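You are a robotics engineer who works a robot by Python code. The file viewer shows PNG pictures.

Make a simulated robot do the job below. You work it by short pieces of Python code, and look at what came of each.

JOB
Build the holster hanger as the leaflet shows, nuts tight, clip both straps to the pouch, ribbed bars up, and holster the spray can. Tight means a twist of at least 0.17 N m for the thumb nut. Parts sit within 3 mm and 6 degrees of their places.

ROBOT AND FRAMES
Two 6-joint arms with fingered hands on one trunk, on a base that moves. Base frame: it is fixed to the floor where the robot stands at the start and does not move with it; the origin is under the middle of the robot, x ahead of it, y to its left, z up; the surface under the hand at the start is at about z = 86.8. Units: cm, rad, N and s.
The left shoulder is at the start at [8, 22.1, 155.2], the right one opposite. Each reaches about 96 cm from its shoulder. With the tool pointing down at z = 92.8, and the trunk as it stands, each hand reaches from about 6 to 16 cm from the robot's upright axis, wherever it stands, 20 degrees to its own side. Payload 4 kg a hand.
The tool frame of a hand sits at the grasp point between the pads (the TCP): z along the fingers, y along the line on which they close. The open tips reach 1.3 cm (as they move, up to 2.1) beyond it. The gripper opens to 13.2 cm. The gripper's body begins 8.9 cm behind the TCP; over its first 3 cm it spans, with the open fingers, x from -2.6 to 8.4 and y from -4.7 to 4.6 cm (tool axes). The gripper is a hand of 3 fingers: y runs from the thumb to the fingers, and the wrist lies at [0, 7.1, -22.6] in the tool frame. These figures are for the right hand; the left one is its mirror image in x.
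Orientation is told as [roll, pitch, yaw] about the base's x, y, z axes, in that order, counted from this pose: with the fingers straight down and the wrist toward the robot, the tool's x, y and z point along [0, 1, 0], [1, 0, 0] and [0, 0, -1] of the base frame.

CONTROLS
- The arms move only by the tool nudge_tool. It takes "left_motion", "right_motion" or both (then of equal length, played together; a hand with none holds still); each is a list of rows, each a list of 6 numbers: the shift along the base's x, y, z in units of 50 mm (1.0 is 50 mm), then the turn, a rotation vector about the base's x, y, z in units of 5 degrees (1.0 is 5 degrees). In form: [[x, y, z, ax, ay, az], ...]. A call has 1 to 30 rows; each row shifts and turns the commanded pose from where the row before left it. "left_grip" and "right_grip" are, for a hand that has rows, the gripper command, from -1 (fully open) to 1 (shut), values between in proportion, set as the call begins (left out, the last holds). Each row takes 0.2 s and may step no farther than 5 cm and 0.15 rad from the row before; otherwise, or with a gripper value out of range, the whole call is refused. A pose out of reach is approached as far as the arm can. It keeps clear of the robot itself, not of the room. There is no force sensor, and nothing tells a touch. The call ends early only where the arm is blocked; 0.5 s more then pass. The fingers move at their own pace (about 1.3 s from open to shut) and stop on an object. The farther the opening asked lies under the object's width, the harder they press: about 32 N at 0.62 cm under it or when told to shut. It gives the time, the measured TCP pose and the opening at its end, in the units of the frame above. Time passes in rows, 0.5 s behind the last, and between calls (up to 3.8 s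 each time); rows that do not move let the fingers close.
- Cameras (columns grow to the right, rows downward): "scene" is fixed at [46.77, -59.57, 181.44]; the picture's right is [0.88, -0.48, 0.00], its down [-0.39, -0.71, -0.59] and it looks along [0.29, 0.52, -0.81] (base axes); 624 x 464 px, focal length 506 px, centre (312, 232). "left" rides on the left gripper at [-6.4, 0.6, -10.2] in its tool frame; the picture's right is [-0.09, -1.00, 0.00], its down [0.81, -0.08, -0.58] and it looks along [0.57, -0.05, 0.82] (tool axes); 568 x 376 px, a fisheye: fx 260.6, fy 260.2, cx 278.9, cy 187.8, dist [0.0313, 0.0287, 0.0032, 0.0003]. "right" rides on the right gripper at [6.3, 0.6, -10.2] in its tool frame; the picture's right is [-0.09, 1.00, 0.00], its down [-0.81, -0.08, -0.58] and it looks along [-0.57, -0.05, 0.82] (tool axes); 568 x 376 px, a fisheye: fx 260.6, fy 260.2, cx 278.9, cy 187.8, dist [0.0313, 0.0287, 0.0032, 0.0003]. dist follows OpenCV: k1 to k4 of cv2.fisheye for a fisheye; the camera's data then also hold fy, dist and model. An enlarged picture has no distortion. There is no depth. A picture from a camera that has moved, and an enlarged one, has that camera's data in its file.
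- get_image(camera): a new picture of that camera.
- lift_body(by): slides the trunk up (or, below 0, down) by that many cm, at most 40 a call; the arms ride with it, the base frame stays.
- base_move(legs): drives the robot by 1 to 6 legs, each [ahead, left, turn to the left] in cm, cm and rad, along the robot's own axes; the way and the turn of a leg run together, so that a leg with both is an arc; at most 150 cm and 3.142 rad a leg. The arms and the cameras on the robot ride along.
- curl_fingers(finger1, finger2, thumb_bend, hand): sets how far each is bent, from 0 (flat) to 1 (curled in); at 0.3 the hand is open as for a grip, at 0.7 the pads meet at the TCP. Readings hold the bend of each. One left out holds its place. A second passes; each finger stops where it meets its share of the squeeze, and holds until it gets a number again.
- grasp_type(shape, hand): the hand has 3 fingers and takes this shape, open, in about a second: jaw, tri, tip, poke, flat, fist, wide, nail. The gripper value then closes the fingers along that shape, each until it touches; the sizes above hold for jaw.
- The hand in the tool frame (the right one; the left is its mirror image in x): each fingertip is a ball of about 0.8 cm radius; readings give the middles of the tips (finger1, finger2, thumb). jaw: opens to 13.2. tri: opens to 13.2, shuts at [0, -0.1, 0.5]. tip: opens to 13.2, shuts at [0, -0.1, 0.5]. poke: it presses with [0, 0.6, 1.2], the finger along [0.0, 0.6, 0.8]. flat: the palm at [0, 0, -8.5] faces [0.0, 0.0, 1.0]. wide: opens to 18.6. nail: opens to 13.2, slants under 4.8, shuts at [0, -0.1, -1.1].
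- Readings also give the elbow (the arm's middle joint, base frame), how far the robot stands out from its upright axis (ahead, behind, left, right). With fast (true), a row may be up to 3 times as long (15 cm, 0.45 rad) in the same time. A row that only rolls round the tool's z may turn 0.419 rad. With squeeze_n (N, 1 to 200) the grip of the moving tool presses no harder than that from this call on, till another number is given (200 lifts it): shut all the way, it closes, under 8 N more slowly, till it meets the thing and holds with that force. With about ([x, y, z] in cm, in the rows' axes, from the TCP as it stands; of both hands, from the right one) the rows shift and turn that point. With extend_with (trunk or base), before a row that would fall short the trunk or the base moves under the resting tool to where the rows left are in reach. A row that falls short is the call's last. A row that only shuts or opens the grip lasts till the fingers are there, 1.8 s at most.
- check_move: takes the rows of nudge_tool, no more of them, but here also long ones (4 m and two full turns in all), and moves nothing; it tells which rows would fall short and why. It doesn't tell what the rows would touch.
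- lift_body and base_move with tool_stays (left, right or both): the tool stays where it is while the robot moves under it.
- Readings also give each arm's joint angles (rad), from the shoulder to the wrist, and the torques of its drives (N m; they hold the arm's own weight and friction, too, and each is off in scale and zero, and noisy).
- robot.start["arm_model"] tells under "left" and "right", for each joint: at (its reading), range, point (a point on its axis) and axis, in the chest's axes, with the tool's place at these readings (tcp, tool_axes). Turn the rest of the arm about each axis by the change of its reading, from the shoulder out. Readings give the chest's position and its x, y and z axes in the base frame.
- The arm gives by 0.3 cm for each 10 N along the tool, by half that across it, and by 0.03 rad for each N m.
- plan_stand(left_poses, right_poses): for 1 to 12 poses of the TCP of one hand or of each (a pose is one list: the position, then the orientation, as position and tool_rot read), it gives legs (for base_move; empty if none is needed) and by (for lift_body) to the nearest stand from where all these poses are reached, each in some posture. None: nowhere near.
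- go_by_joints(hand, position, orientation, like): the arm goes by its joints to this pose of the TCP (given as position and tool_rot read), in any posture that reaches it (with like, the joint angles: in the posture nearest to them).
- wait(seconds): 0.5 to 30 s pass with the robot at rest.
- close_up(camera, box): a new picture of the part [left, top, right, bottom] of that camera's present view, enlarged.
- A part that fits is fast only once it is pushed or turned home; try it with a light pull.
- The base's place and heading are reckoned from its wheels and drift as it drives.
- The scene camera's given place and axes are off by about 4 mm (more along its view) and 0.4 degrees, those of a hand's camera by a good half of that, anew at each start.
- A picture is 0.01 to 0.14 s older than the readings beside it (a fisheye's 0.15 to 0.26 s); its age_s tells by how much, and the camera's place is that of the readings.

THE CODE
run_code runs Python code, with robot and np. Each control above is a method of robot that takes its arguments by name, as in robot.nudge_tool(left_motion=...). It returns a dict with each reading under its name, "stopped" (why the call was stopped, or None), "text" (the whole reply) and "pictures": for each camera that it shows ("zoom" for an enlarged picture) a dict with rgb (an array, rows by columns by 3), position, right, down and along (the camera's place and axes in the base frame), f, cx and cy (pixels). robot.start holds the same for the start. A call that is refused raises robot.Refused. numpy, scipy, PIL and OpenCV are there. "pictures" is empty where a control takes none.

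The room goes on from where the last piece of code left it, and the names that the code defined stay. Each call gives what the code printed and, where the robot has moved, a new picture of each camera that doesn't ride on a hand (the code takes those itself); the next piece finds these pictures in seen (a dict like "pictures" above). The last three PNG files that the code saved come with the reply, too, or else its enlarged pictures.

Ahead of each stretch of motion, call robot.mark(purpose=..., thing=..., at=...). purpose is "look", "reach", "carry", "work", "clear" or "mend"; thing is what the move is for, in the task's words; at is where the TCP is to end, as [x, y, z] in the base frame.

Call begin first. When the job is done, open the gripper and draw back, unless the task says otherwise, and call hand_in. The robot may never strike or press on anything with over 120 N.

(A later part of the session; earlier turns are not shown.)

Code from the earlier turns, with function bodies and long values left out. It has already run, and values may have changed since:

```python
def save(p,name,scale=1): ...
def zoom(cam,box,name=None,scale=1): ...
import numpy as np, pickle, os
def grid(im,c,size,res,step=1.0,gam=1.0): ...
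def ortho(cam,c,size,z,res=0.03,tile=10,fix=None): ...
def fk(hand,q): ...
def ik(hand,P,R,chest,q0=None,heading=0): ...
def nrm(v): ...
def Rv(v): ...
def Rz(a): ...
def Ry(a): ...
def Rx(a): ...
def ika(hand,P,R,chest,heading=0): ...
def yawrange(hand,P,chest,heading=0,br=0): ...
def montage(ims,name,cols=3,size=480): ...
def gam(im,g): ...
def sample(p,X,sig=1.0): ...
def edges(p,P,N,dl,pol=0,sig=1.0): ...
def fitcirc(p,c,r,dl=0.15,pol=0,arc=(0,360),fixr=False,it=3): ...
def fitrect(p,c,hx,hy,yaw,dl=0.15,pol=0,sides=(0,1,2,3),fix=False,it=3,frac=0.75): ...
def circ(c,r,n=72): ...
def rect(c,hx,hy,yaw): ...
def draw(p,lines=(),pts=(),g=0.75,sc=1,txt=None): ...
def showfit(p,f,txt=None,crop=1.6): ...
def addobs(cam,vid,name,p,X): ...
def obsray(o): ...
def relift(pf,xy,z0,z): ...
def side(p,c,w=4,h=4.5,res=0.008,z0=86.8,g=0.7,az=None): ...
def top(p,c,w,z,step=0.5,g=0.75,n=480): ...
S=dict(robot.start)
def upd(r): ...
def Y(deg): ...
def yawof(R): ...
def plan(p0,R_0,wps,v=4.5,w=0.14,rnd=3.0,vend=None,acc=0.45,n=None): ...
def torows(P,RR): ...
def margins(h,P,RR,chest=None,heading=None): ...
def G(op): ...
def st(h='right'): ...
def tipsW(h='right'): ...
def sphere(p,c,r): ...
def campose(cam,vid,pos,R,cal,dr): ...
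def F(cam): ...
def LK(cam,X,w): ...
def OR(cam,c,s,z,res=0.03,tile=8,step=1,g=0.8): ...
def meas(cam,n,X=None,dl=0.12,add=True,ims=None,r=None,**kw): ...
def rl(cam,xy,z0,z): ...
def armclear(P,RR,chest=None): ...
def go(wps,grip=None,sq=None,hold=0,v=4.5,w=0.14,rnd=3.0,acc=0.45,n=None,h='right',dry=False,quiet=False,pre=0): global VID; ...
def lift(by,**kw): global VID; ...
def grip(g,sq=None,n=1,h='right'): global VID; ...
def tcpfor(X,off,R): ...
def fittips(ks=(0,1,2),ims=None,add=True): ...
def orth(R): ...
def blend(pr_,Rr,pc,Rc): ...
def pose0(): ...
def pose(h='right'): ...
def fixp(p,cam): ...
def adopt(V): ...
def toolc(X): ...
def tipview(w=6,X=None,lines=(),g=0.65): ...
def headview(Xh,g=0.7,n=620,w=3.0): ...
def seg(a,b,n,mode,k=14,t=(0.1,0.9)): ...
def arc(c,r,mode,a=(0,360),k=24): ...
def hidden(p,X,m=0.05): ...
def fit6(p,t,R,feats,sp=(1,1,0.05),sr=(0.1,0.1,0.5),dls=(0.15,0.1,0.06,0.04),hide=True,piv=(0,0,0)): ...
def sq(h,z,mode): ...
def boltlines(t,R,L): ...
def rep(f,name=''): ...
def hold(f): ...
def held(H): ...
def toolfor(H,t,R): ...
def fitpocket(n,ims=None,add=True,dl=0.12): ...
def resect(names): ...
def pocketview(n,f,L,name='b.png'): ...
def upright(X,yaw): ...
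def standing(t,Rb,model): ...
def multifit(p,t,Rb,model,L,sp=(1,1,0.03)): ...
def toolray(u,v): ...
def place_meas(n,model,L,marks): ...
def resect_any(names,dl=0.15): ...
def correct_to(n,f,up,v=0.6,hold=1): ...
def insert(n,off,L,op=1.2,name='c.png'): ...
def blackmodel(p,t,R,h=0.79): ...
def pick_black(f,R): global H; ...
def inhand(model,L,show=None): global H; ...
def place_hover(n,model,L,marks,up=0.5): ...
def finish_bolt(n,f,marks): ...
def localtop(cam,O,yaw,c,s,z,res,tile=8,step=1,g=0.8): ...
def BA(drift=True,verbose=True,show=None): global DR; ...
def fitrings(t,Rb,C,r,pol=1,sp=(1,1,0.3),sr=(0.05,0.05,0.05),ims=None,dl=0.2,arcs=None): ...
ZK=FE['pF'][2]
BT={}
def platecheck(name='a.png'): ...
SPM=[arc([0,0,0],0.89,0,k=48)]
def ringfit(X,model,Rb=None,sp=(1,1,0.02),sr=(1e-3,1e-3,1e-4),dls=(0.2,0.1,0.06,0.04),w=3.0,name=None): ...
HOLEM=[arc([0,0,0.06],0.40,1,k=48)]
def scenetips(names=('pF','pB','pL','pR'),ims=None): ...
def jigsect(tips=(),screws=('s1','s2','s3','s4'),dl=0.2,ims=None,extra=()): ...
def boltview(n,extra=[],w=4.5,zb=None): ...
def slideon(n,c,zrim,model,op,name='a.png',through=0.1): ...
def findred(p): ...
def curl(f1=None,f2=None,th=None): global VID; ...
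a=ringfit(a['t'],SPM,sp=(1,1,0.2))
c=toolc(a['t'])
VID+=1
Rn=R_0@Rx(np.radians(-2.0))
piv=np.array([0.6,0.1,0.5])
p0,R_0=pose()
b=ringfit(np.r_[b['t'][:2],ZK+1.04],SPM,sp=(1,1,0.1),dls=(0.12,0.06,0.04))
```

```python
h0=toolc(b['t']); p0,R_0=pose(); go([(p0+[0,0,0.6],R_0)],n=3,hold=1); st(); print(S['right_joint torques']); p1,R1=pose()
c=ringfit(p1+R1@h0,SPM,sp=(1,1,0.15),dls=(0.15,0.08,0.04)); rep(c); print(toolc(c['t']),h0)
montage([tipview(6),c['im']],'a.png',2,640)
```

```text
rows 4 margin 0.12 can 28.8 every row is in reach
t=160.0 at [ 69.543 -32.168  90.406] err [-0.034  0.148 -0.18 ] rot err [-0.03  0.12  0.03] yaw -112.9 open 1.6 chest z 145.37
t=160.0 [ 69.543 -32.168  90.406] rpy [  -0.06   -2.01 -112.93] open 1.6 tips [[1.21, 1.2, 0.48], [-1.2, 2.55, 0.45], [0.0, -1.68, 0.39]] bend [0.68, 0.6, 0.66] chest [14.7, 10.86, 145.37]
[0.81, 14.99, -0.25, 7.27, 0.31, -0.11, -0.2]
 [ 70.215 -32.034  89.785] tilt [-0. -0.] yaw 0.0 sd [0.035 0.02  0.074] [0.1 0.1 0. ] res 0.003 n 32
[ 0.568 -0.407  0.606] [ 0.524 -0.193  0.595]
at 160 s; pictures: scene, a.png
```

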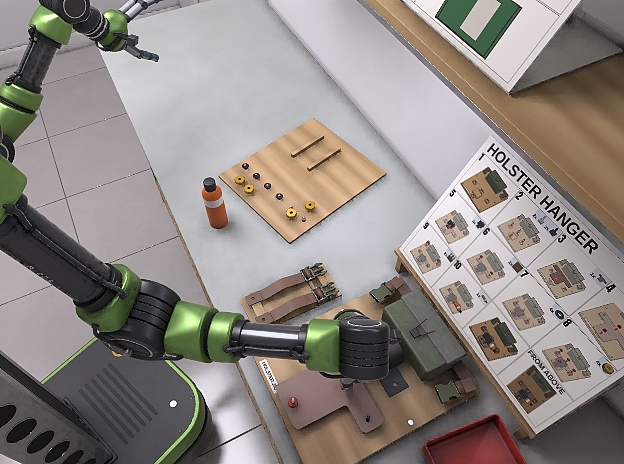

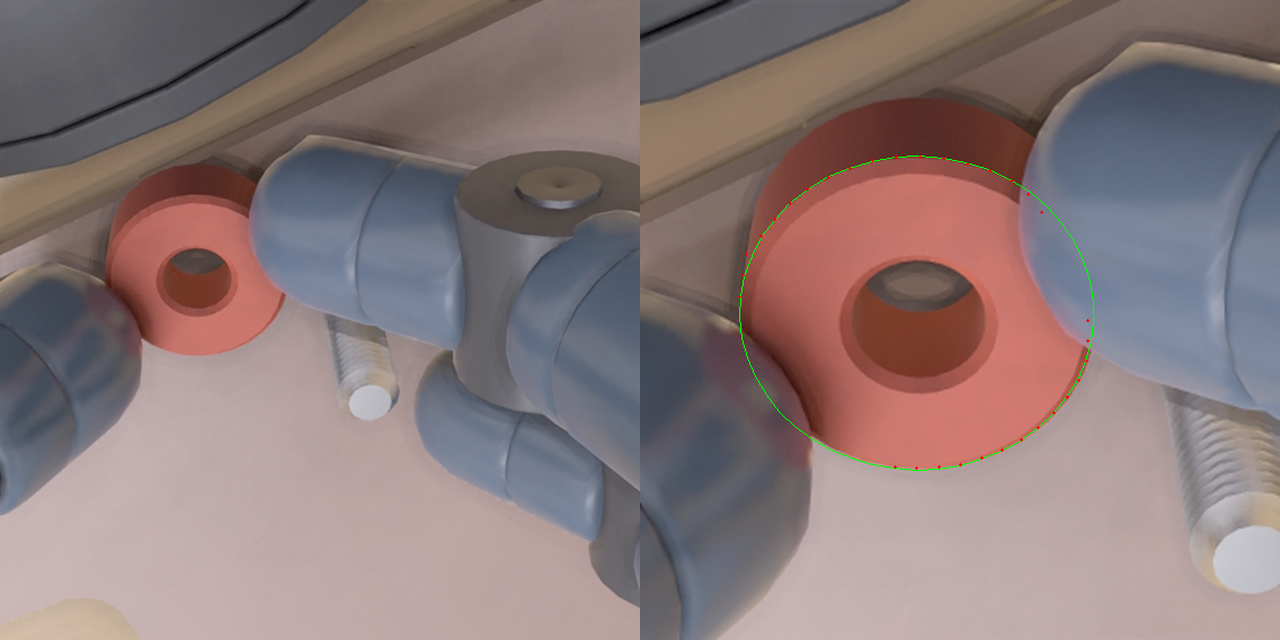

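```python
p0,R_0=pose(); go([(p0+[0,0,2.15],R_0)],v=0.8,hold=2); st()
def spacer_now(h):
    p1,R1=pose(); c=ringfit(p1+R1@h,SPM,sp=(1,1,0.1),dls=(0.25,0.15,0.08,0.04)); print('spacer',c['t'],'tool',toolc(c['t']),'res %.3f'%c['res']); return c
c=spacer_now(np.array([0.55,-0.25,0.6])); i0=tipview(6)
upd(robot.wait(seconds=0.5)); VID+=1; st(); c=spacer_now(toolc(c['t']))
montage([i0,tipview(6)],'a.png',2,640)
```

```text
rows 7 margin 0.07 can 28.8 every row is in reach
t=161.5 at [ 69.586 -32.183  92.581] err [ 0.044 -0.015  0.025] rot err [-0.   -0.11  0.04] yaw -112.9 open 1.61 chest z 145.37
t=161.5 [ 69.586 -32.183  92.581] rpy [   0.06   -2.01 -112.93] open 1.61 tips [[1.21, 1.44, 0.51], [-1.2, 2.55, 0.45], [0.03, -1.47, 0.5]] bend [0.66, 0.6, 0.68] chest [14.7, 10.86, 145.37]
spacer [ 70.128 -32.47   91.868] tool [0.61  0.029 0.716] res 0.009
t=162.0 [ 69.59  -32.182  92.593] rpy [  -0.06   -2.01 -112.93] open 1.61 tips [[1.21, 1.44, 0.51], [-1.2, 2.55, 0.45], [0.03, -1.47, 0.5]] bend [0.66, 0.6, 0.68] chest [14.7, 10.86, 145.37]
spacer [ 70.103 -32.458  91.817] tool [0.581 0.028 0.777] res 0.007
at 162 s; pictures: scene, a.png
```

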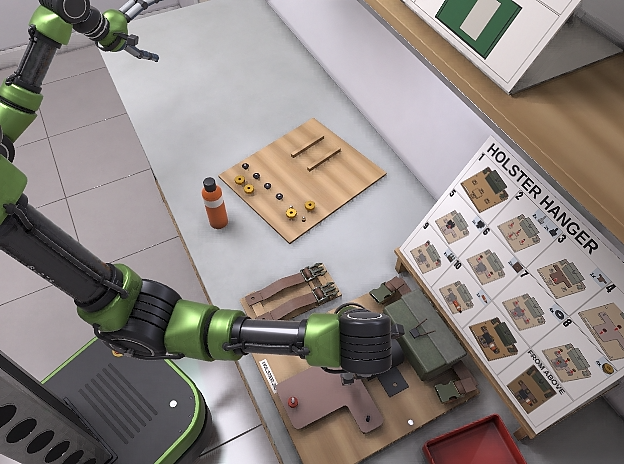

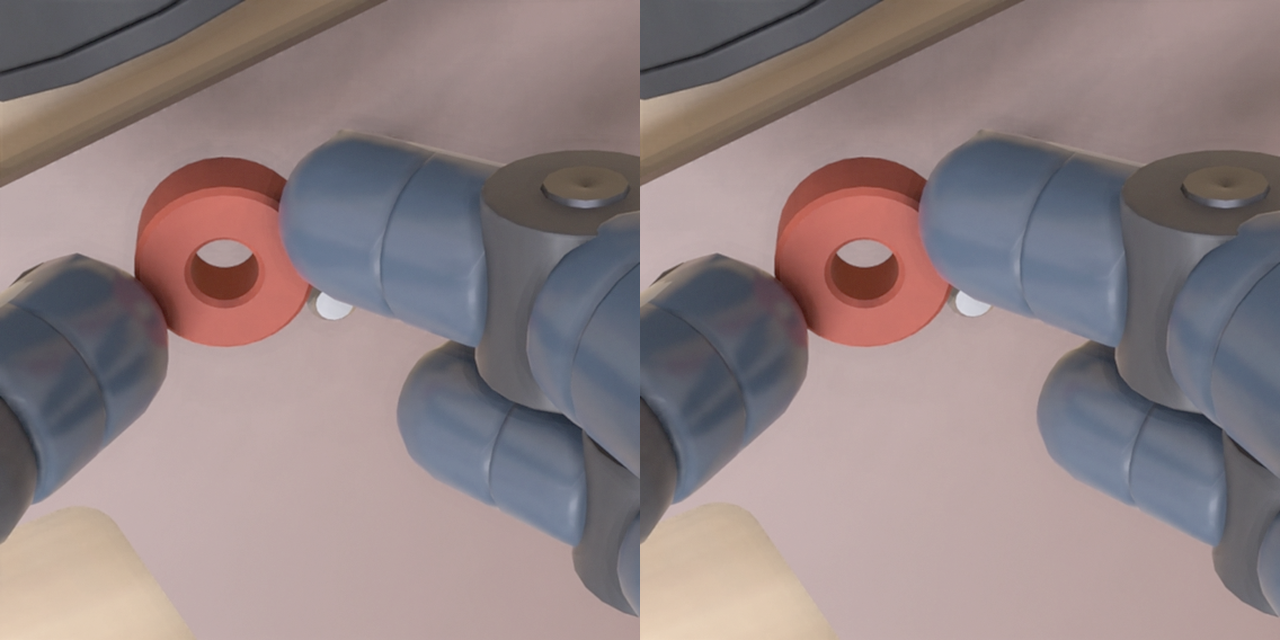

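```python
SPM2=[arc([0,0,0],0.895,0,k=48)]; HOLE2=[arc([0,0,0.06],0.39,1,a=(0,360),k=48)]
jigsect(('pF','pL','pR'))
p1,R1=pose(); c=ringfit(p1+R1@[0.61,0.03,0.72],SPM2,sp=(1,1,0.05),sr=(0.1,0.1,1e-4),dls=(0.08,0.04)); rep(c); HS=toolc(c['t']); print(HS)
p=LK('right',BT['pB'],3); draw(p,[circ(BT['pB'],0.2)]).save('c.png')
Pt=tcpfor(BT['pB']+[0,0,0.74+0.35],HS,R1)
robot.mark(purpose='carry',thing='spacer',at=(Pt-[0,0,2.4]).round(1).tolist())
go([((p1+Pt)/2+[0,0,0.35],R1),(Pt+[0,0,0.35],R1),(Pt,R1)],v=0.6,rnd=0.2,hold=1); st()
jigsect(('pF','pL','pR')); p1,R1=pose()
c=ringfit(p1+R1@HS,SPM2,sp=(1,1,0.03),dls=(0.15,0.08,0.04)); rep(c); print(toolc(c['t']),'off',c['t']-BT['pB'])
montage([boltview('pB',[circ(c['t'],0.89)]),c['im']],'a.png',2,600)
```

```text
pF [ 0.063 -0.022] res 0.007
   pR [-0.027  0.012] res 0.006
   s1 [-0.044  0.009] res 0.007
   s2 [0.023 0.001] res 0.006
   s4 [-0.014 -0.086] res 0.010
jigsect [ 0.051 -0.013 -0.028] [-0.14  0.01  0.03] res [0.035 0.028 0.028 0.025]
 [ 70.177 -32.485  91.84 ] tilt [-2.2 -1.5] yaw 0.0 sd [0.023 0.016 0.048] [1.8 1.3 0. ] res 0.002 n 32
[0.607 0.033 0.726]
rows 6 margin 0.04 can 28.8 every row is in reach
t=163.4 at [ 68.333 -32.783  92.533] err [ 0.058 -0.001 -0.099] rot err [ 0.15 -0.01 -0.1 ] yaw -113.0 open 1.61 chest z 145.37
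t=163.4 [ 68.333 -32.783  92.533] rpy [  -0.06   -2.01 -112.93] open 1.61 tips [[1.21, 1.44, 0.51], [-1.2, 2.55, 0.45], [0.03, -1.47, 0.5]] bend [0.66, 0.6, 0.68] chest [14.7, 10.86, 145.37]
   pF [ 0.039 -0.043] res 0.002
   pR [ 0.    -0.015] res 0.002
   s1 [0.02  0.009] res 0.008
   s2 [-0.016 -0.008] res 0.005
   s4 [0.112 0.054] res 0.005
jigsect [-0.024  0.067  0.093] [-0.08  0.09  0.11] res [0.013 0.019 0.031 0.014 0.02 ]
 [ 68.848 -33.013  91.892] tilt [-0. -0.] yaw 0.0 sd [0.018 0.016 0.029] [0.1 0.1 0. ] res 0.008 n 32
[0.613 0.038 0.736] off [0.037 0.06  1.074]
at 163 s; pictures: scene, c.png, a.png
```

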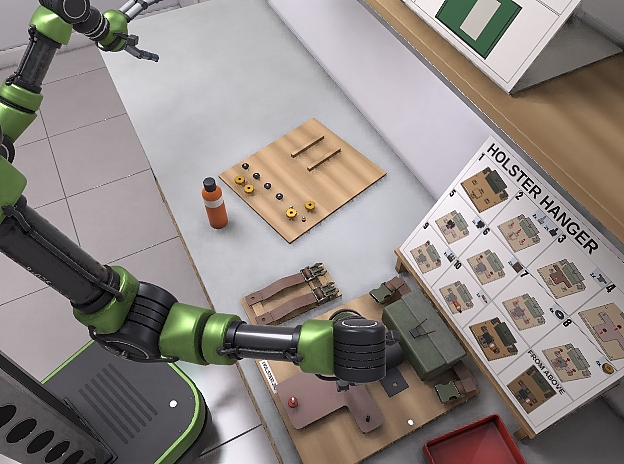

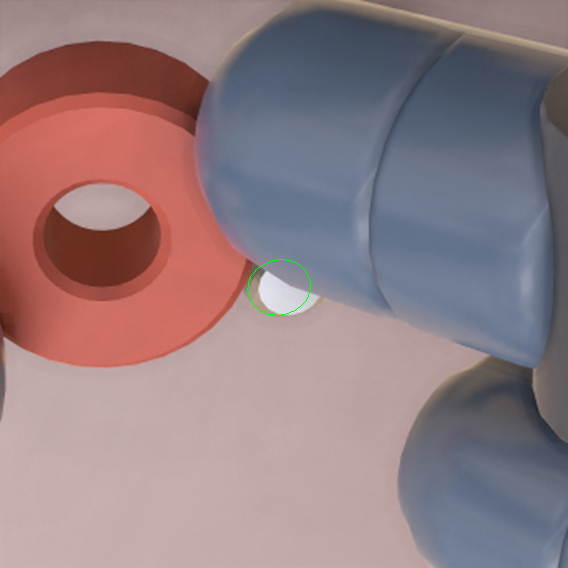

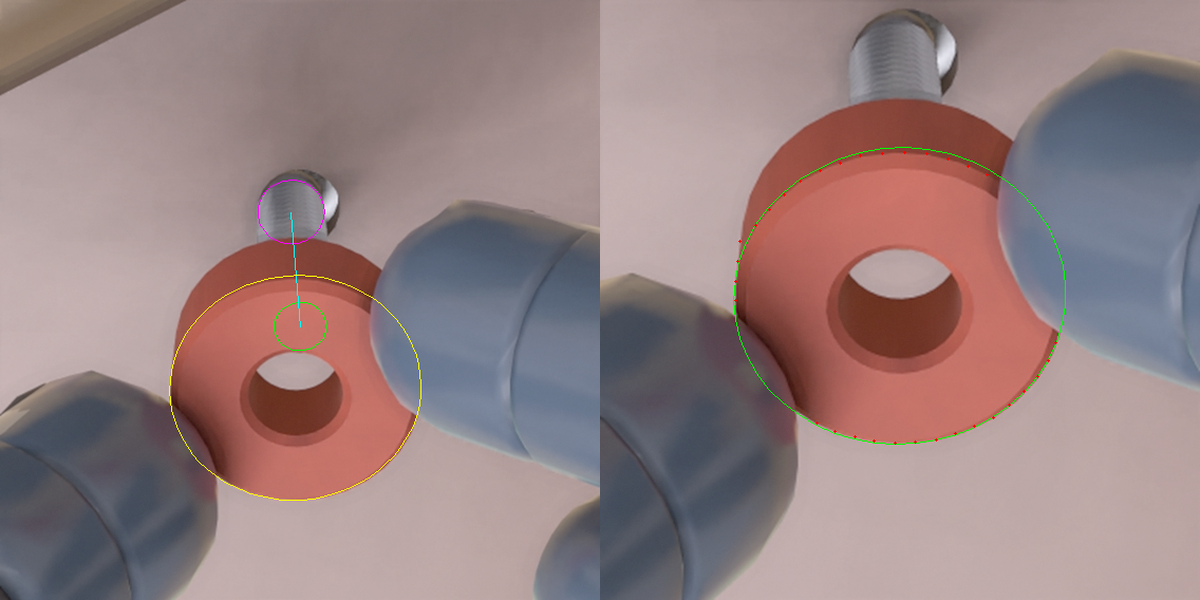

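```python
off=c['t']-BT['pB']; p0,R_0=pose(); h0=toolc(c['t']); a_=p0-[off[0]*0.7,off[1]*0.7,0.2]; b_=np.r_[a_[:2],p0[2]-off[2]-0.1]
go([(a_,R_0),(b_,R_0)],v=0.35,rnd=0.05); st()
d=spacer_now(h0); i1=tipview(5); montage([i1,d['im']],'a.png',2,600)
```

```text
rows 6 margin 0.05 can 29.1 every row is in reach
t=165.1 at [ 68.124 -32.833  91.447] err [-0.16  -0.075 -0.006] rot err [ 0.05 -0.09 -0.11] yaw -113.0 open 1.61 chest z 145.37
t=165.1 [ 68.124 -32.833  91.447] rpy [  -0.06   -2.01 -112.93] open 1.61 tips [[1.21, 1.44, 0.51], [-1.2, 2.55, 0.45], [0.03, -1.47, 0.5]] bend [0.66, 0.6, 0.68] chest [14.7, 10.86, 145.37]
spacer [ 68.643 -33.082  90.672] tool [0.576 0.    0.775] res 0.007
at 165 s; pictures: scene, a.png
```

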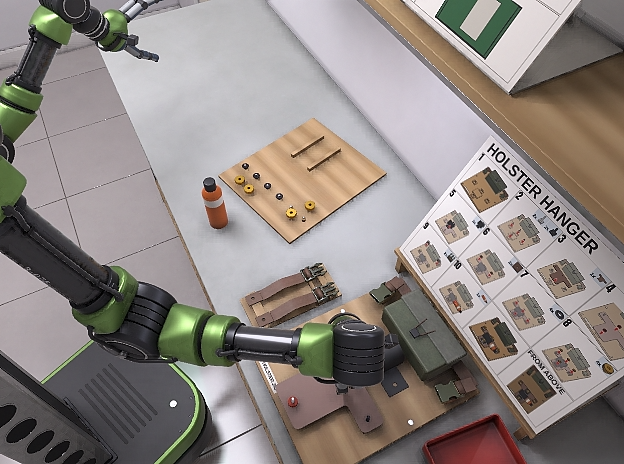

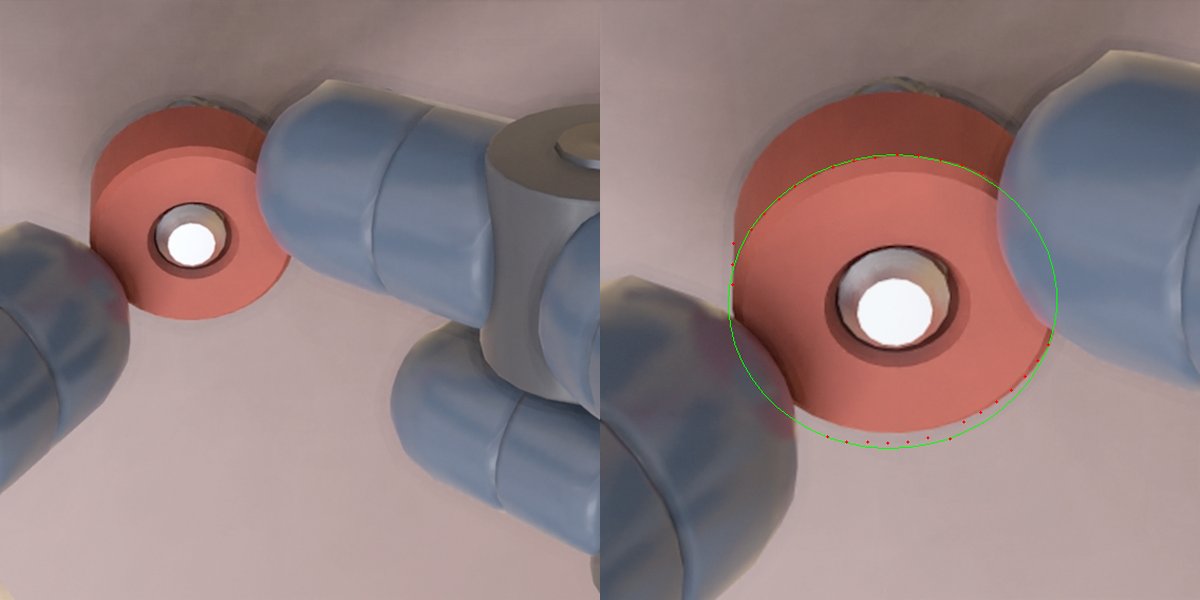

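```python
p0,R_0=pose(); go([(p0+[0.1,0,-1.05],R_0)],v=0.6,sq=200)
robot.mark(purpose='clear',thing='spacer',at=(pose()[0]+[0,0,4]).round(1).tolist())
curl(f1=0.615,th=0.615); tipview(6).save('a.png')
HC=np.array([76.31,-33.25,87.33]); HY=np.radians(-2.46)
for cz in (150,152,154,156):
    ch=np.array([14.6,11,cz]); print(cz,[[np.round(o[1],2) for o in ika('right',HC+d,Y(y_),ch,0.344)[:1]] for d,y_ in (([0,0,2.3],-92.4),([0,0,5],-92.4),([0,0,8],-92.4),([-6,0,8],-130),([-13,0,8],-182.4),([-13,0,4.3],-182.4))])
```

```text
rows 4 margin 0.07 can 29.1 every row is in reach
t=166.3 at [ 68.243 -32.848  90.347] err [ 0.019 -0.015 -0.05 ] rot err [-0.    0.01 -0.01] yaw -113.0 open 1.6 chest z 145.37
t=167.1 [ 68.254 -32.858  90.316] rpy [  -0.06   -2.01 -112.93] open 3.44 tips [[1.24, 2.14, 0.55], [-1.2, 2.55, 0.45], [0.03, -2.51, 0.42]] bend [0.61, 0.6, 0.6] chest [14.69, 10.86, 145.37]
150 [[np.float64(0.21)], [np.float64(0.13)], [np.float64(0.05)], [np.float64(0.28)], [np.float64(0.57)], [np.float64(0.62)]]
152 [[np.float64(0.28)], [np.float64(0.18)], [np.float64(0.1)], [np.float64(0.33)], [np.float64(0.6)], [np.float64(0.65)]]
154 [[np.float64(0.36)], [np.float64(0.25)], [np.float64(0.15)], [np.float64(0.37)], [np.float64(0.63)], [np.float64(0.68)]]
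156 [[], [np.float64(0.33)], [np.float64(0.22)], [np.float64(0.42)], [np.float64(0.66)], [np.float64(0.71)]]
at 167 s; pictures: scene, a.png
```

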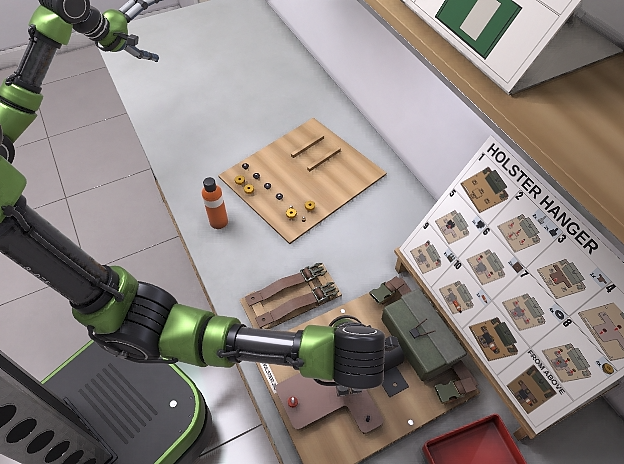

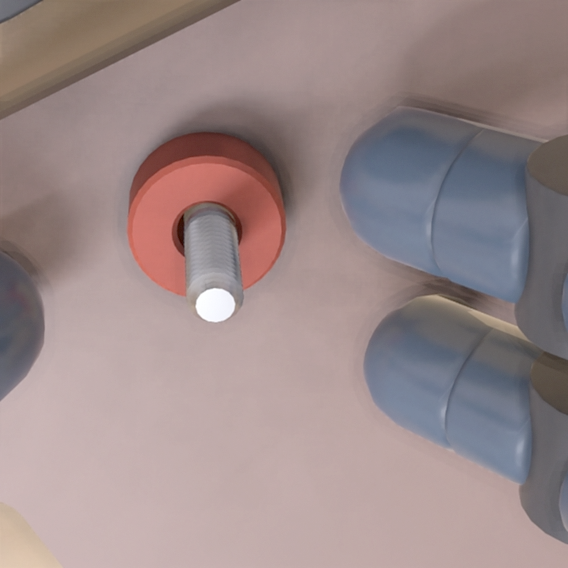

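```python
lift(5.5)
R=Rz(HY)@Y(-90); Pg=HC+Rz(HY)@[-0.3,0,2.25]
robot.mark(purpose='reach',thing='holster loop',at=Pg.round(1).tolist())
upd(robot.grasp_type(shape='jaw',hand='right')); VID+=1
go([(Pg+[0,0,6.0],R),(Pg+[0,0,3.0],R)],v=[2.5,1.5],rnd=1.5,grip=G(7.0),hold=2); st()
jigsect(('pF','pB','pL','pR'))
localtop('right',HC,HY,(0,0),(13,17),87.55,0.016,tile=6,g=0.5).save('a.png'); save(F('right'),'b.png',2)
```

```text
t=168.3 [ 68.323 -32.781  95.832] rpy [  -0.06   -2.01 -112.93] open 3.32 tips [[1.24, 2.14, 0.55], [-1.2, 2.55, 0.45], [-0.01, -2.38, 0.43]] bend [0.61, 0.6, 0.61] chest [14.56, 11.03, 150.87]
rows 9 margin 0.06 can 30.8 every row is in reach
t=171.3 at [ 75.979 -33.305  92.73 ] err [-0.032 -0.068  0.15 ] rot err [-0.23  0.29 -0.12] yaw -92.6 open 6.99 chest z 150.88
t=171.3 [ 75.979 -33.305  92.73 ] rpy [ -0.17  -0.29 -92.48] open 6.99 tips [[1.14, 4.3, 0.6], [-1.26, 4.33, 0.61], [0.0, -4.39, 0.36]] bend [0.49, 0.49, 0.49] chest [14.68, 10.97, 150.88]
   pF [-0.033 -0.059] res 0.010
   pB [0.092 0.003] res 0.006
   pL [ 0.055 -0.005] res 0.007
   pR [-0.005 -0.061] res 0.009
   s1 [-0.004 -0.003] res 0.009
   s2 [-0.02   0.016] res 0.004
   s3 [-0.036 -0.06 ] res 0.010
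   s4 [-0.005  0.017] res 0.007
jigsect [-0.003 -0.048  0.021] [ 0.01 -0.07 -0.07] res [0.055 0.022 0.033 0.012]
at 171 s; pictures: scene, a.png, b.png
```

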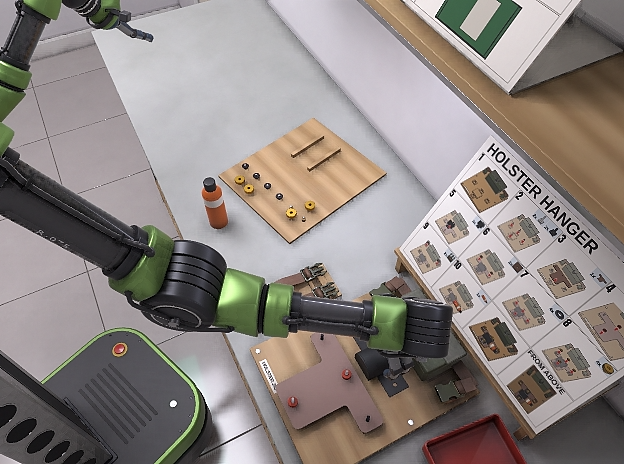

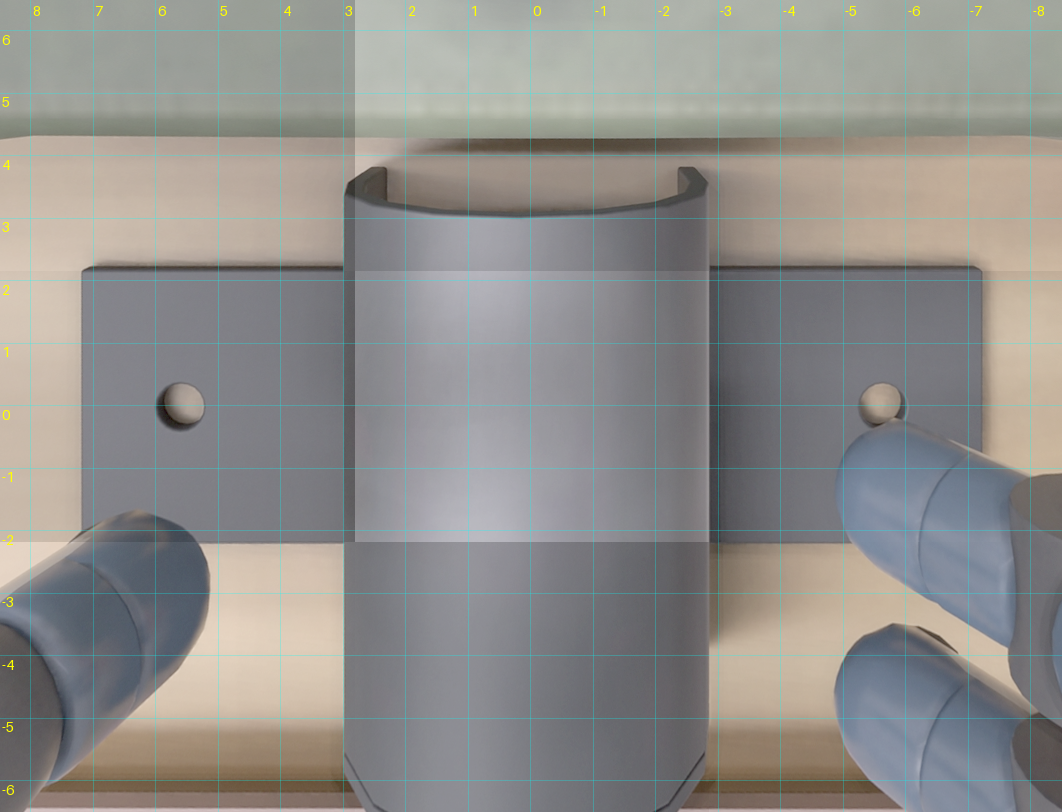

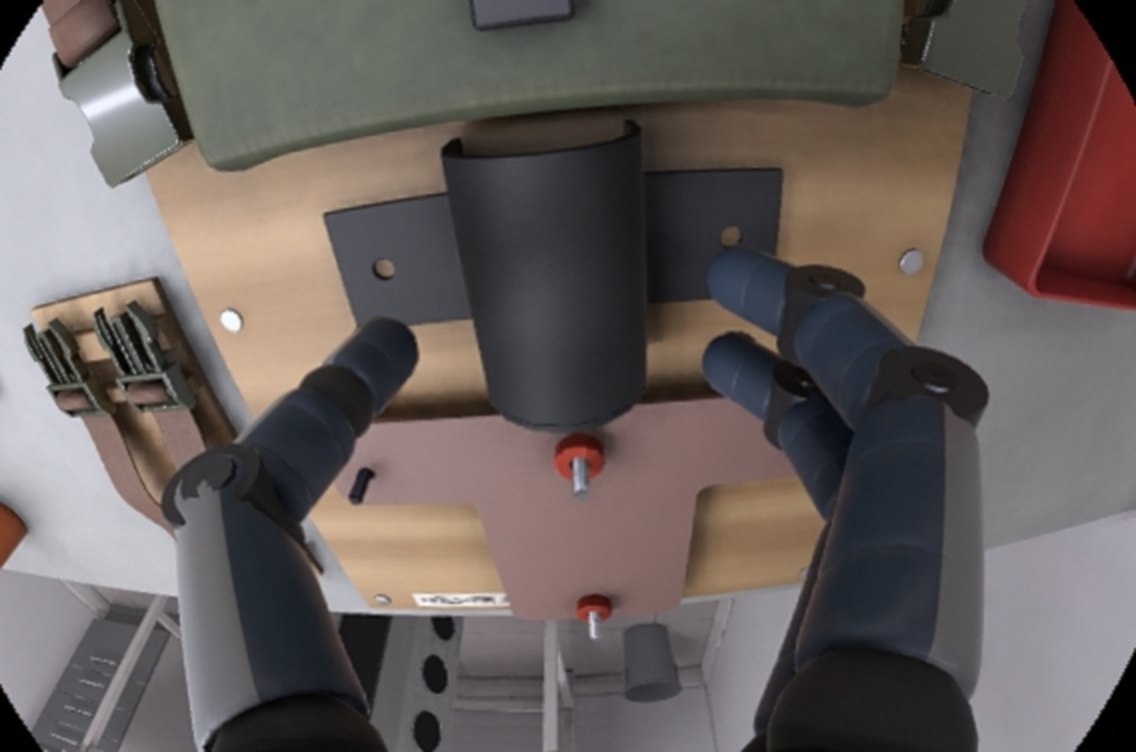

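```python
st()
print(BT)
```

```text
t=171.3 [ 75.975 -33.353  92.751] rpy [ -0.17  -0.29 -92.48] open 6.99 tips [[1.14, 4.3, 0.6], [-1.26, 4.33, 0.61], [0.0, -4.39, 0.36]] bend [0.49, 0.49, 0.49] chest [14.68, 10.97, 150.88]
{'pF': array([ 57.611, -32.546,  90.817]), 'pB': array([ 68.811, -33.073,  90.818]), 'pL': array([ 68.593, -24.229,  90.055]), 'pR': array([ 67.853, -41.829,  90.061])}
at 171 s; pictures: none, as the robot has not moved
```

```python
p=F('scene'); save(p,'a.png',2)
p=F('right'); save(p,'b.png',2)
```

```text
at 171 s; pictures: a.png, b.png
```

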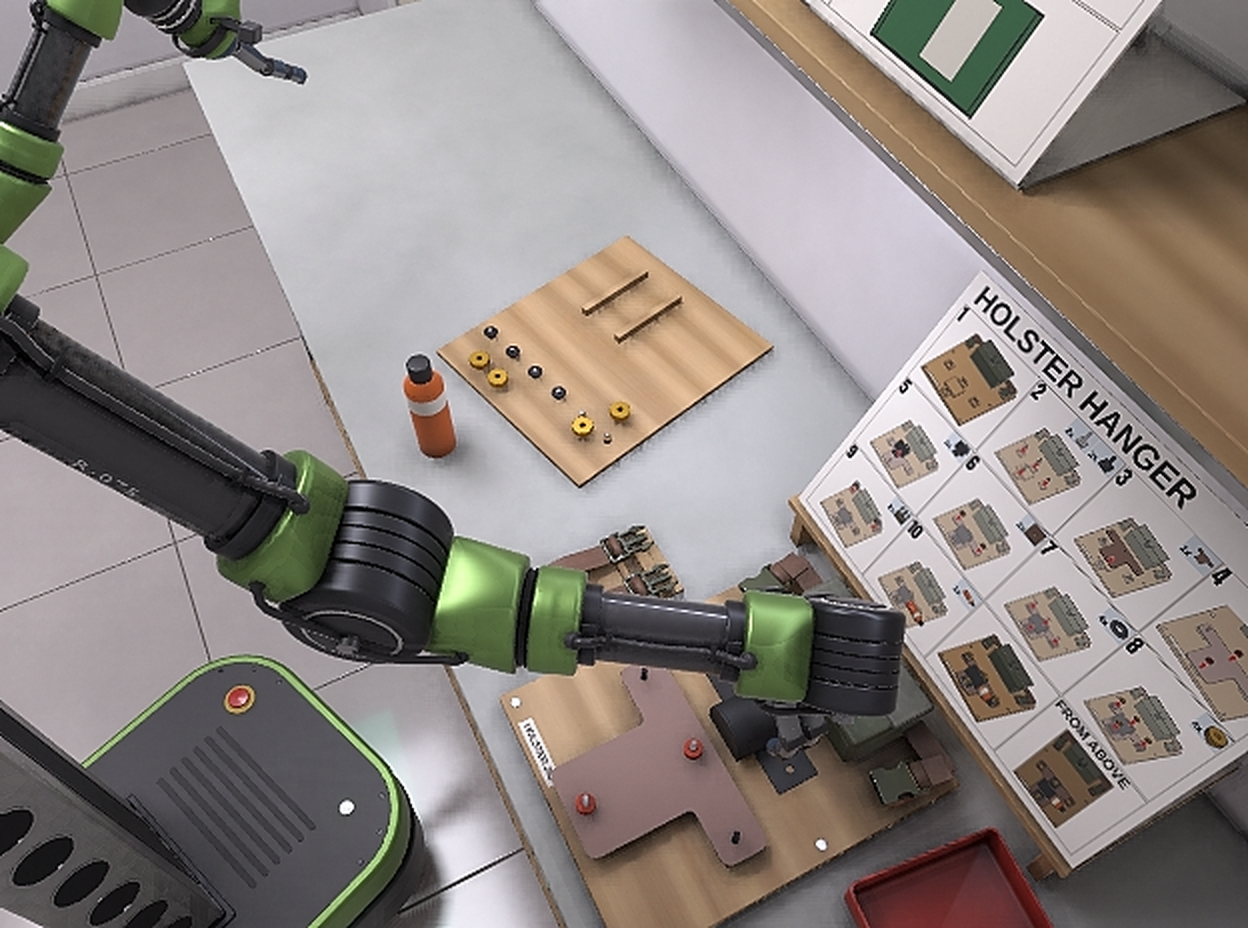

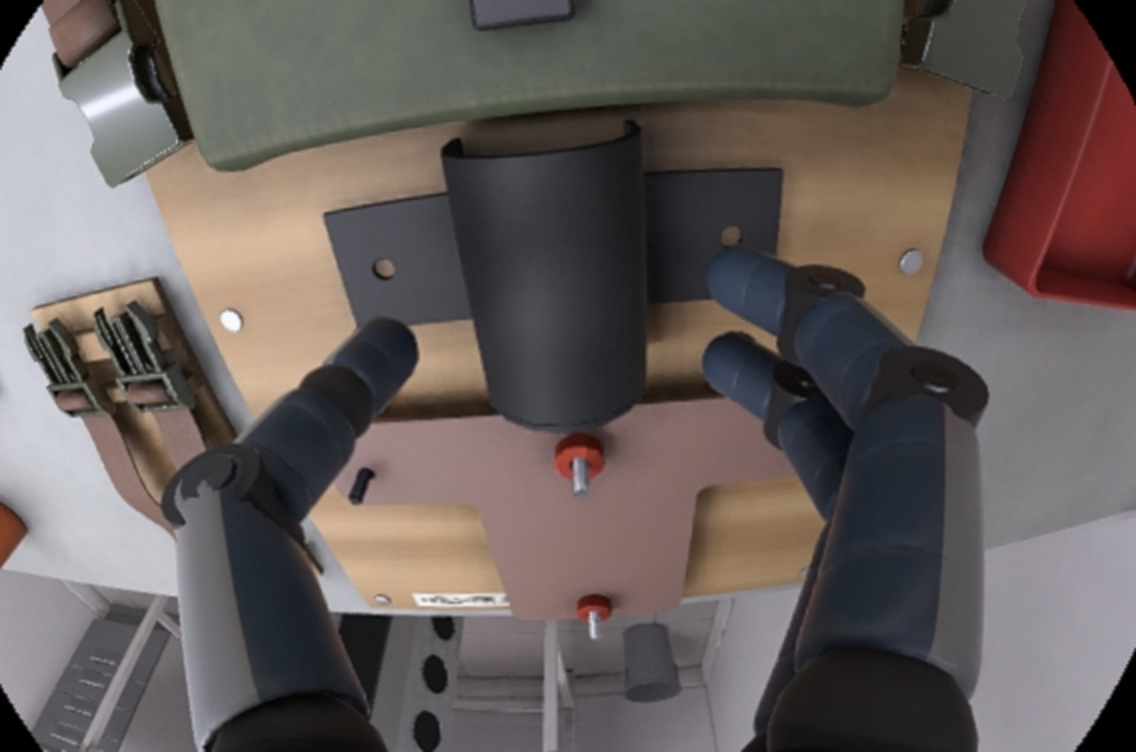

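```python
ims=[]
for b in [(425,203,495,255),(440,238,520,298),(475,305,545,357),(490,355,570,415),(525,335,605,395),(495,283,565,335)]:
    ims.append(gam(zoom('scene',list(b))['rgb'],0.9))
montage(ims,'a.png',3,620)
```

```text
at 171 s; pictures: a.png
```

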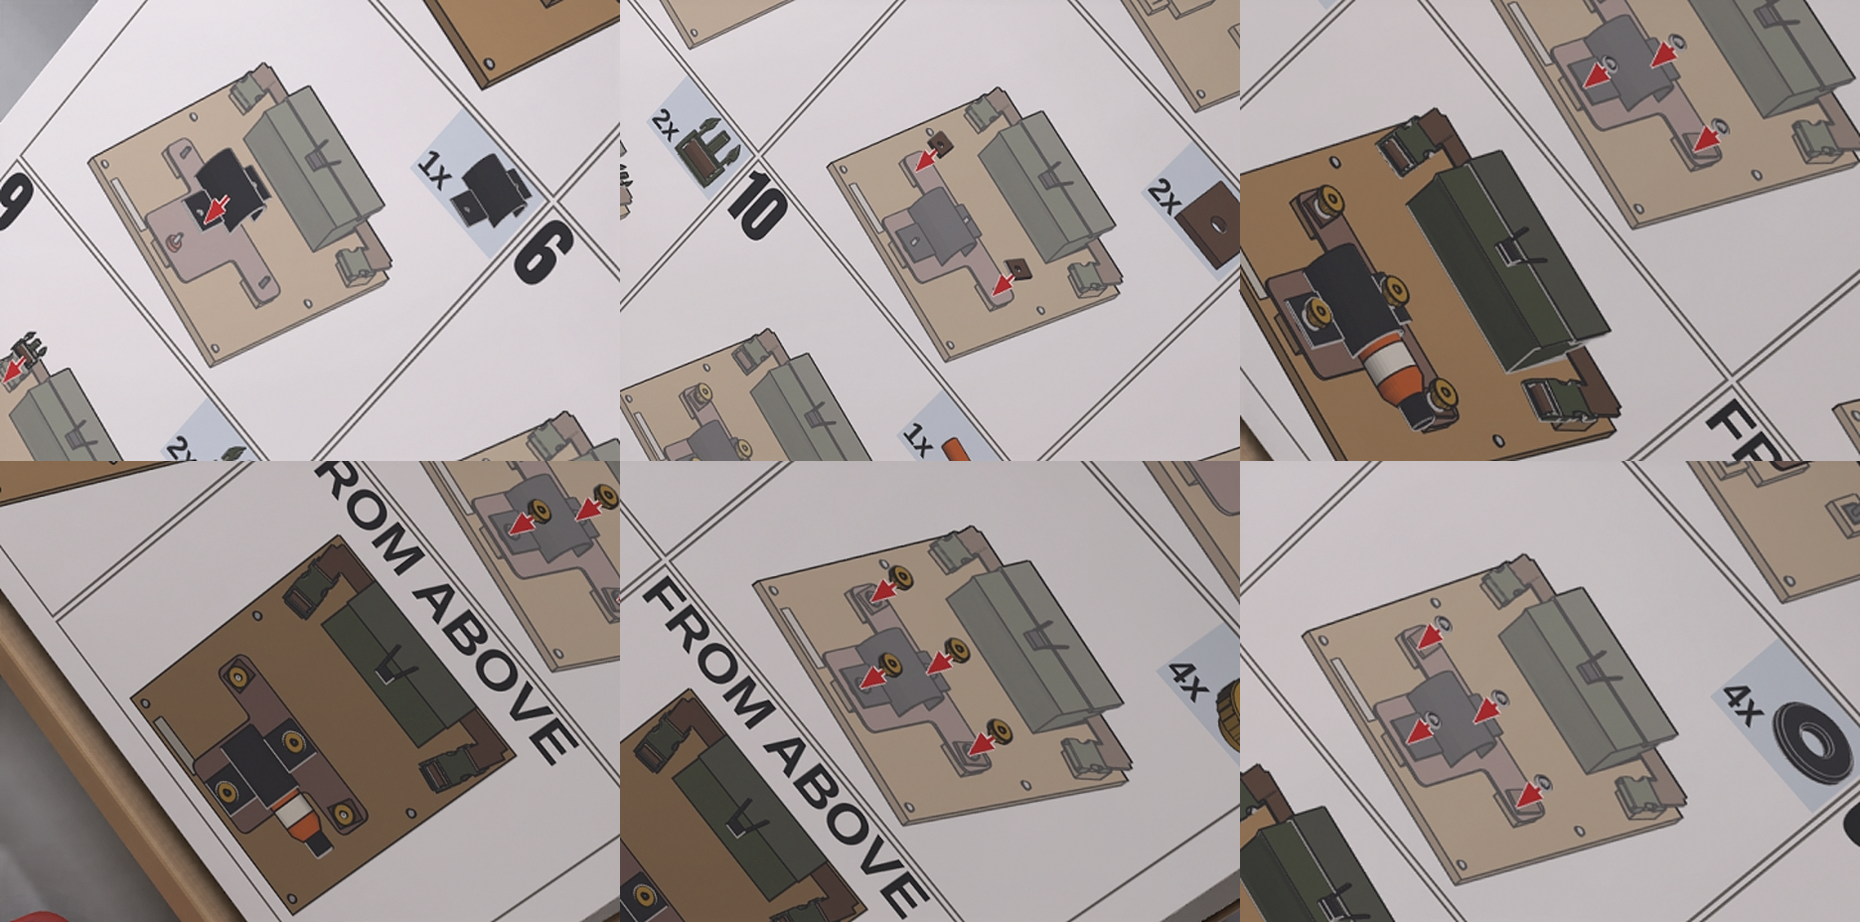

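```python
HC=np.array(HC); print(HC,HY,np.degrees(HY))
Rg=Rz(HY)@Y(-90); Pg=HC+Rz(HY)@[-0.3,0,2.25]
robot.mark(purpose='reach',thing='holster loop',at=Pg.round(1).tolist())
go([(Pg,Rg)],v=1.2)
grip(1,sq=18)
p=F('right'); save(p,'a.png',2)
```

```text
[ 76.31 -33.25  87.33] -0.04293509959906051 -2.46
rows 5 margin 0.13 can 32.9 every row is in reach
t=172.8 at [ 76.097 -33.221  89.435] err [ 0.087  0.016 -0.145] rot err [0.39 0.06 0.37] yaw -92.1 open 6.99 chest z 150.88
t=174.3 [ 76.097 -33.232  89.434] rpy [  0.     0.29 -92.07] open 4.73 tips [[1.28, 3.18, 0.51], [-1.21, 3.23, 0.52], [0.04, -3.22, 0.42]] bend [0.55, 0.55, 0.56] chest [14.67, 10.98, 150.88]
at 174 s; pictures: scene, a.png
```

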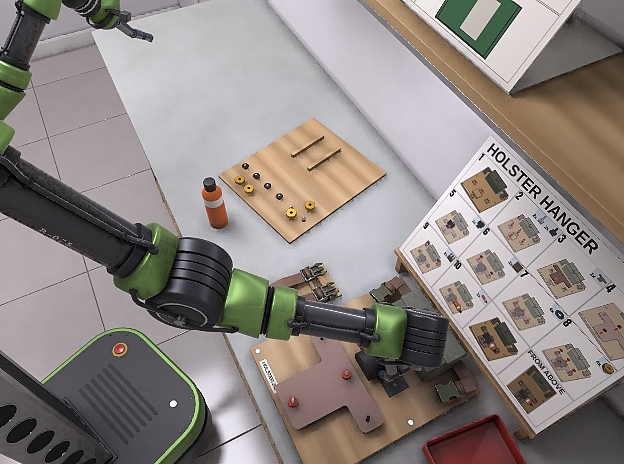

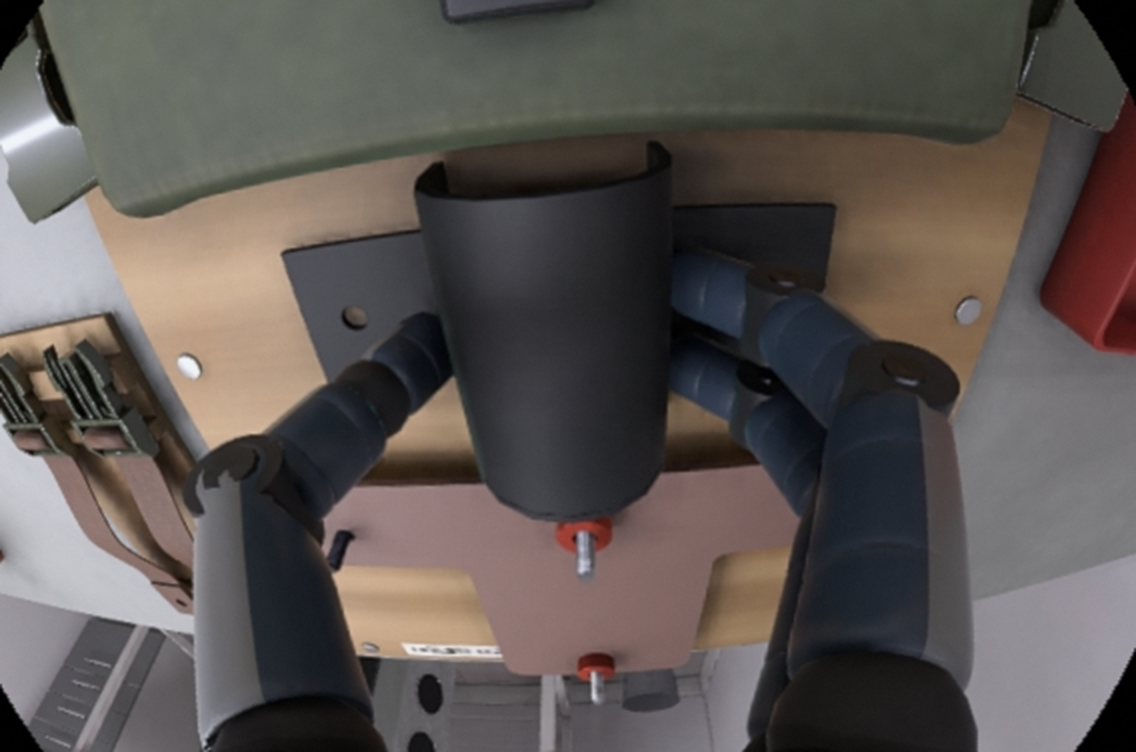

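```python
ZF=0.22
HF=[arc([0,5.6,ZF],0.38,0,k=24,a=(180,360)),seg([2.2,2.9,ZF],[2.2,7.2,ZF],[1,0,0],0,k=20),seg([2.2,-2.9,ZF],[2.2,-7.2,ZF],[1,0,0],0,k=20),seg([2.2,7.2,ZF],[-2.2,7.2,ZF],[0,1,0],0,k=20),seg([2.2,-7.2,ZF],[-2.2,-7.2,ZF],[0,-1,0],0,k=20)]
def hlines(t,R):
    L=[np.array([[2.2,2.6,ZF],[2.2,7.2,ZF],[-2.2,7.2,ZF],[-2.2,2.6,ZF]]),np.array([[2.2,-2.6,ZF],[2.2,-7.2,ZF],[-2.2,-7.2,ZF],[-2.2,-2.6,ZF]]),circ([0,5.6,ZF],0.38),circ([0,-5.6,ZF],0.38)]
    L=[np.concatenate([np.linspace(a,b,6) for a,b in zip(l[:-1],l[1:])]) for l in L]
    return [l@R.T+t for l in L]
def holfit(t,R,name='a.png',**kw):
    ps=[LK('right',t+R@[0.3,s*5.2,ZF],7.5) for s in(1,-1)]
    f=fit6(ps,t,R,HF,**kw); rep(f,'holster'); ims=[draw(p,hlines(f['t'],f['R']),[f['E']],g=0.6) for p in ps]
    if name: montage(ims,name,2,800)
    return f
f0=holfit(HC,Rz(HY),sp=(1,1,0.1),sr=(0.003,0.003,0.5))
H0=hold(f0); print(H0[0])
```

```text
holster [ 76.446 -33.221  87.326] tilt [0. 0.] yaw -2.2 sd [0.007 0.013 0.014] [0.2 0.2 0.1] res 0.004 n 88
[ 0.351 -0.013  2.108]
at 174 s; pictures: a.png
```

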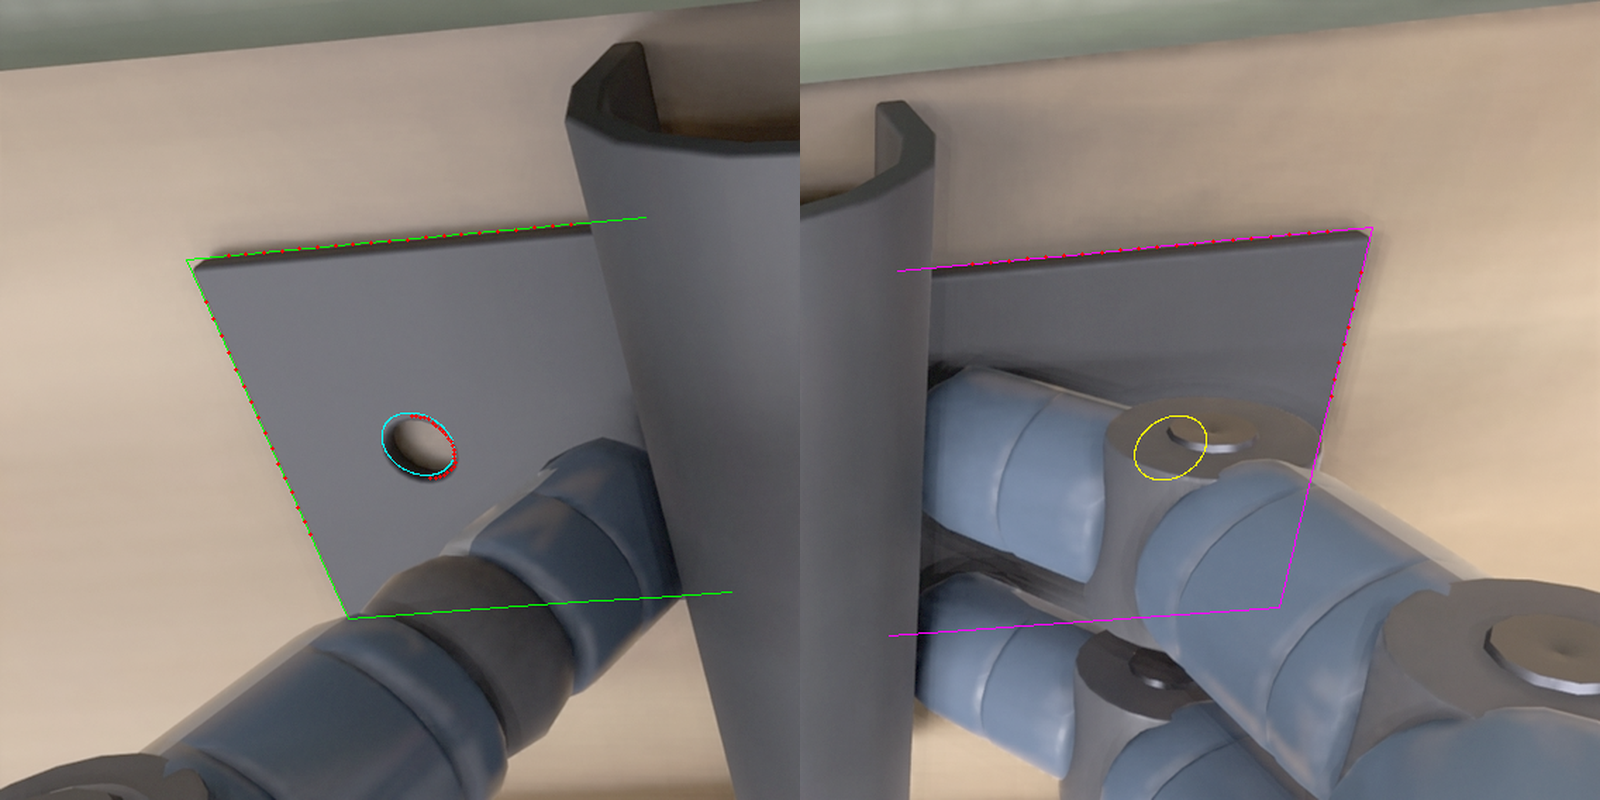

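```python
mid=(BT['pF']+BT['pB'])/2; dB=BT['pB']-BT['pF']; JYB=np.arctan2(dB[1],dB[0]); print(np.degrees(JYB),np.linalg.norm(dB))
Rh=Rz(JYB-np.pi/2); th=np.r_[mid[:2],90.82+0.9]
Pt,Rt=toolfor(H0,th,Rh); print(Pt,yawof(Rt))
robot.mark(purpose='carry',thing='holster loop',at=(Pt-[0,0,2.4]).round(1).tolist())
p0,R_0=pose()
go([(p0+[0,0,3.2],R_0)],v=1.8)
t,R=held(H0); f1=holfit(t,R,sp=(1,1,0.3),sr=(0.05,0.05,0.5)); H1=hold(f1); print(H1[0],H0[0])
if np.linalg.norm(H1[0]-H0[0])<0.25 and f1['res']<0.01:
    p1,R1=pose()
    go([(p1+[-0.8,0,2.4],R1),(Pt+[0,0,1.2],Rt),(Pt,Rt)],v=[2.5,2.5,0.8],rnd=[2,0.9],hold=1)
    save(F('right'),'b.png',2)
```

```text
-2.6930429165033334 11.21202419222896
[ 63.203 -32.46   93.828] 177.40952854875695
rows 4 margin 0.13 can 33.0 every row is in reach
t=175.6 at [ 76.039 -33.192  92.548] err [-0.058  0.04  -0.086] rot err [ 0.04 -0.01 -0.03] yaw -92.1 open 4.73 chest z 150.88
holster [ 76.394 -33.185  90.445] tilt [ 0.3 -0.2] yaw -2.2 sd [0.011 0.03  0.02 ] [0.5 0.8 0.2] res 0.003 n 88
[ 0.357 -0.008  2.102] [ 0.351 -0.013  2.108]
rows 17 margin 0.05 can 30.5 every row is in reach
t=179.3 at [ 63.229 -32.483  93.984] err [ 0.026 -0.024  0.156] rot err [-0.4   0.48  0.04] yaw 177.5 open 4.72 chest z 150.9
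at 179 s; pictures: scene, a.png, b.png
```

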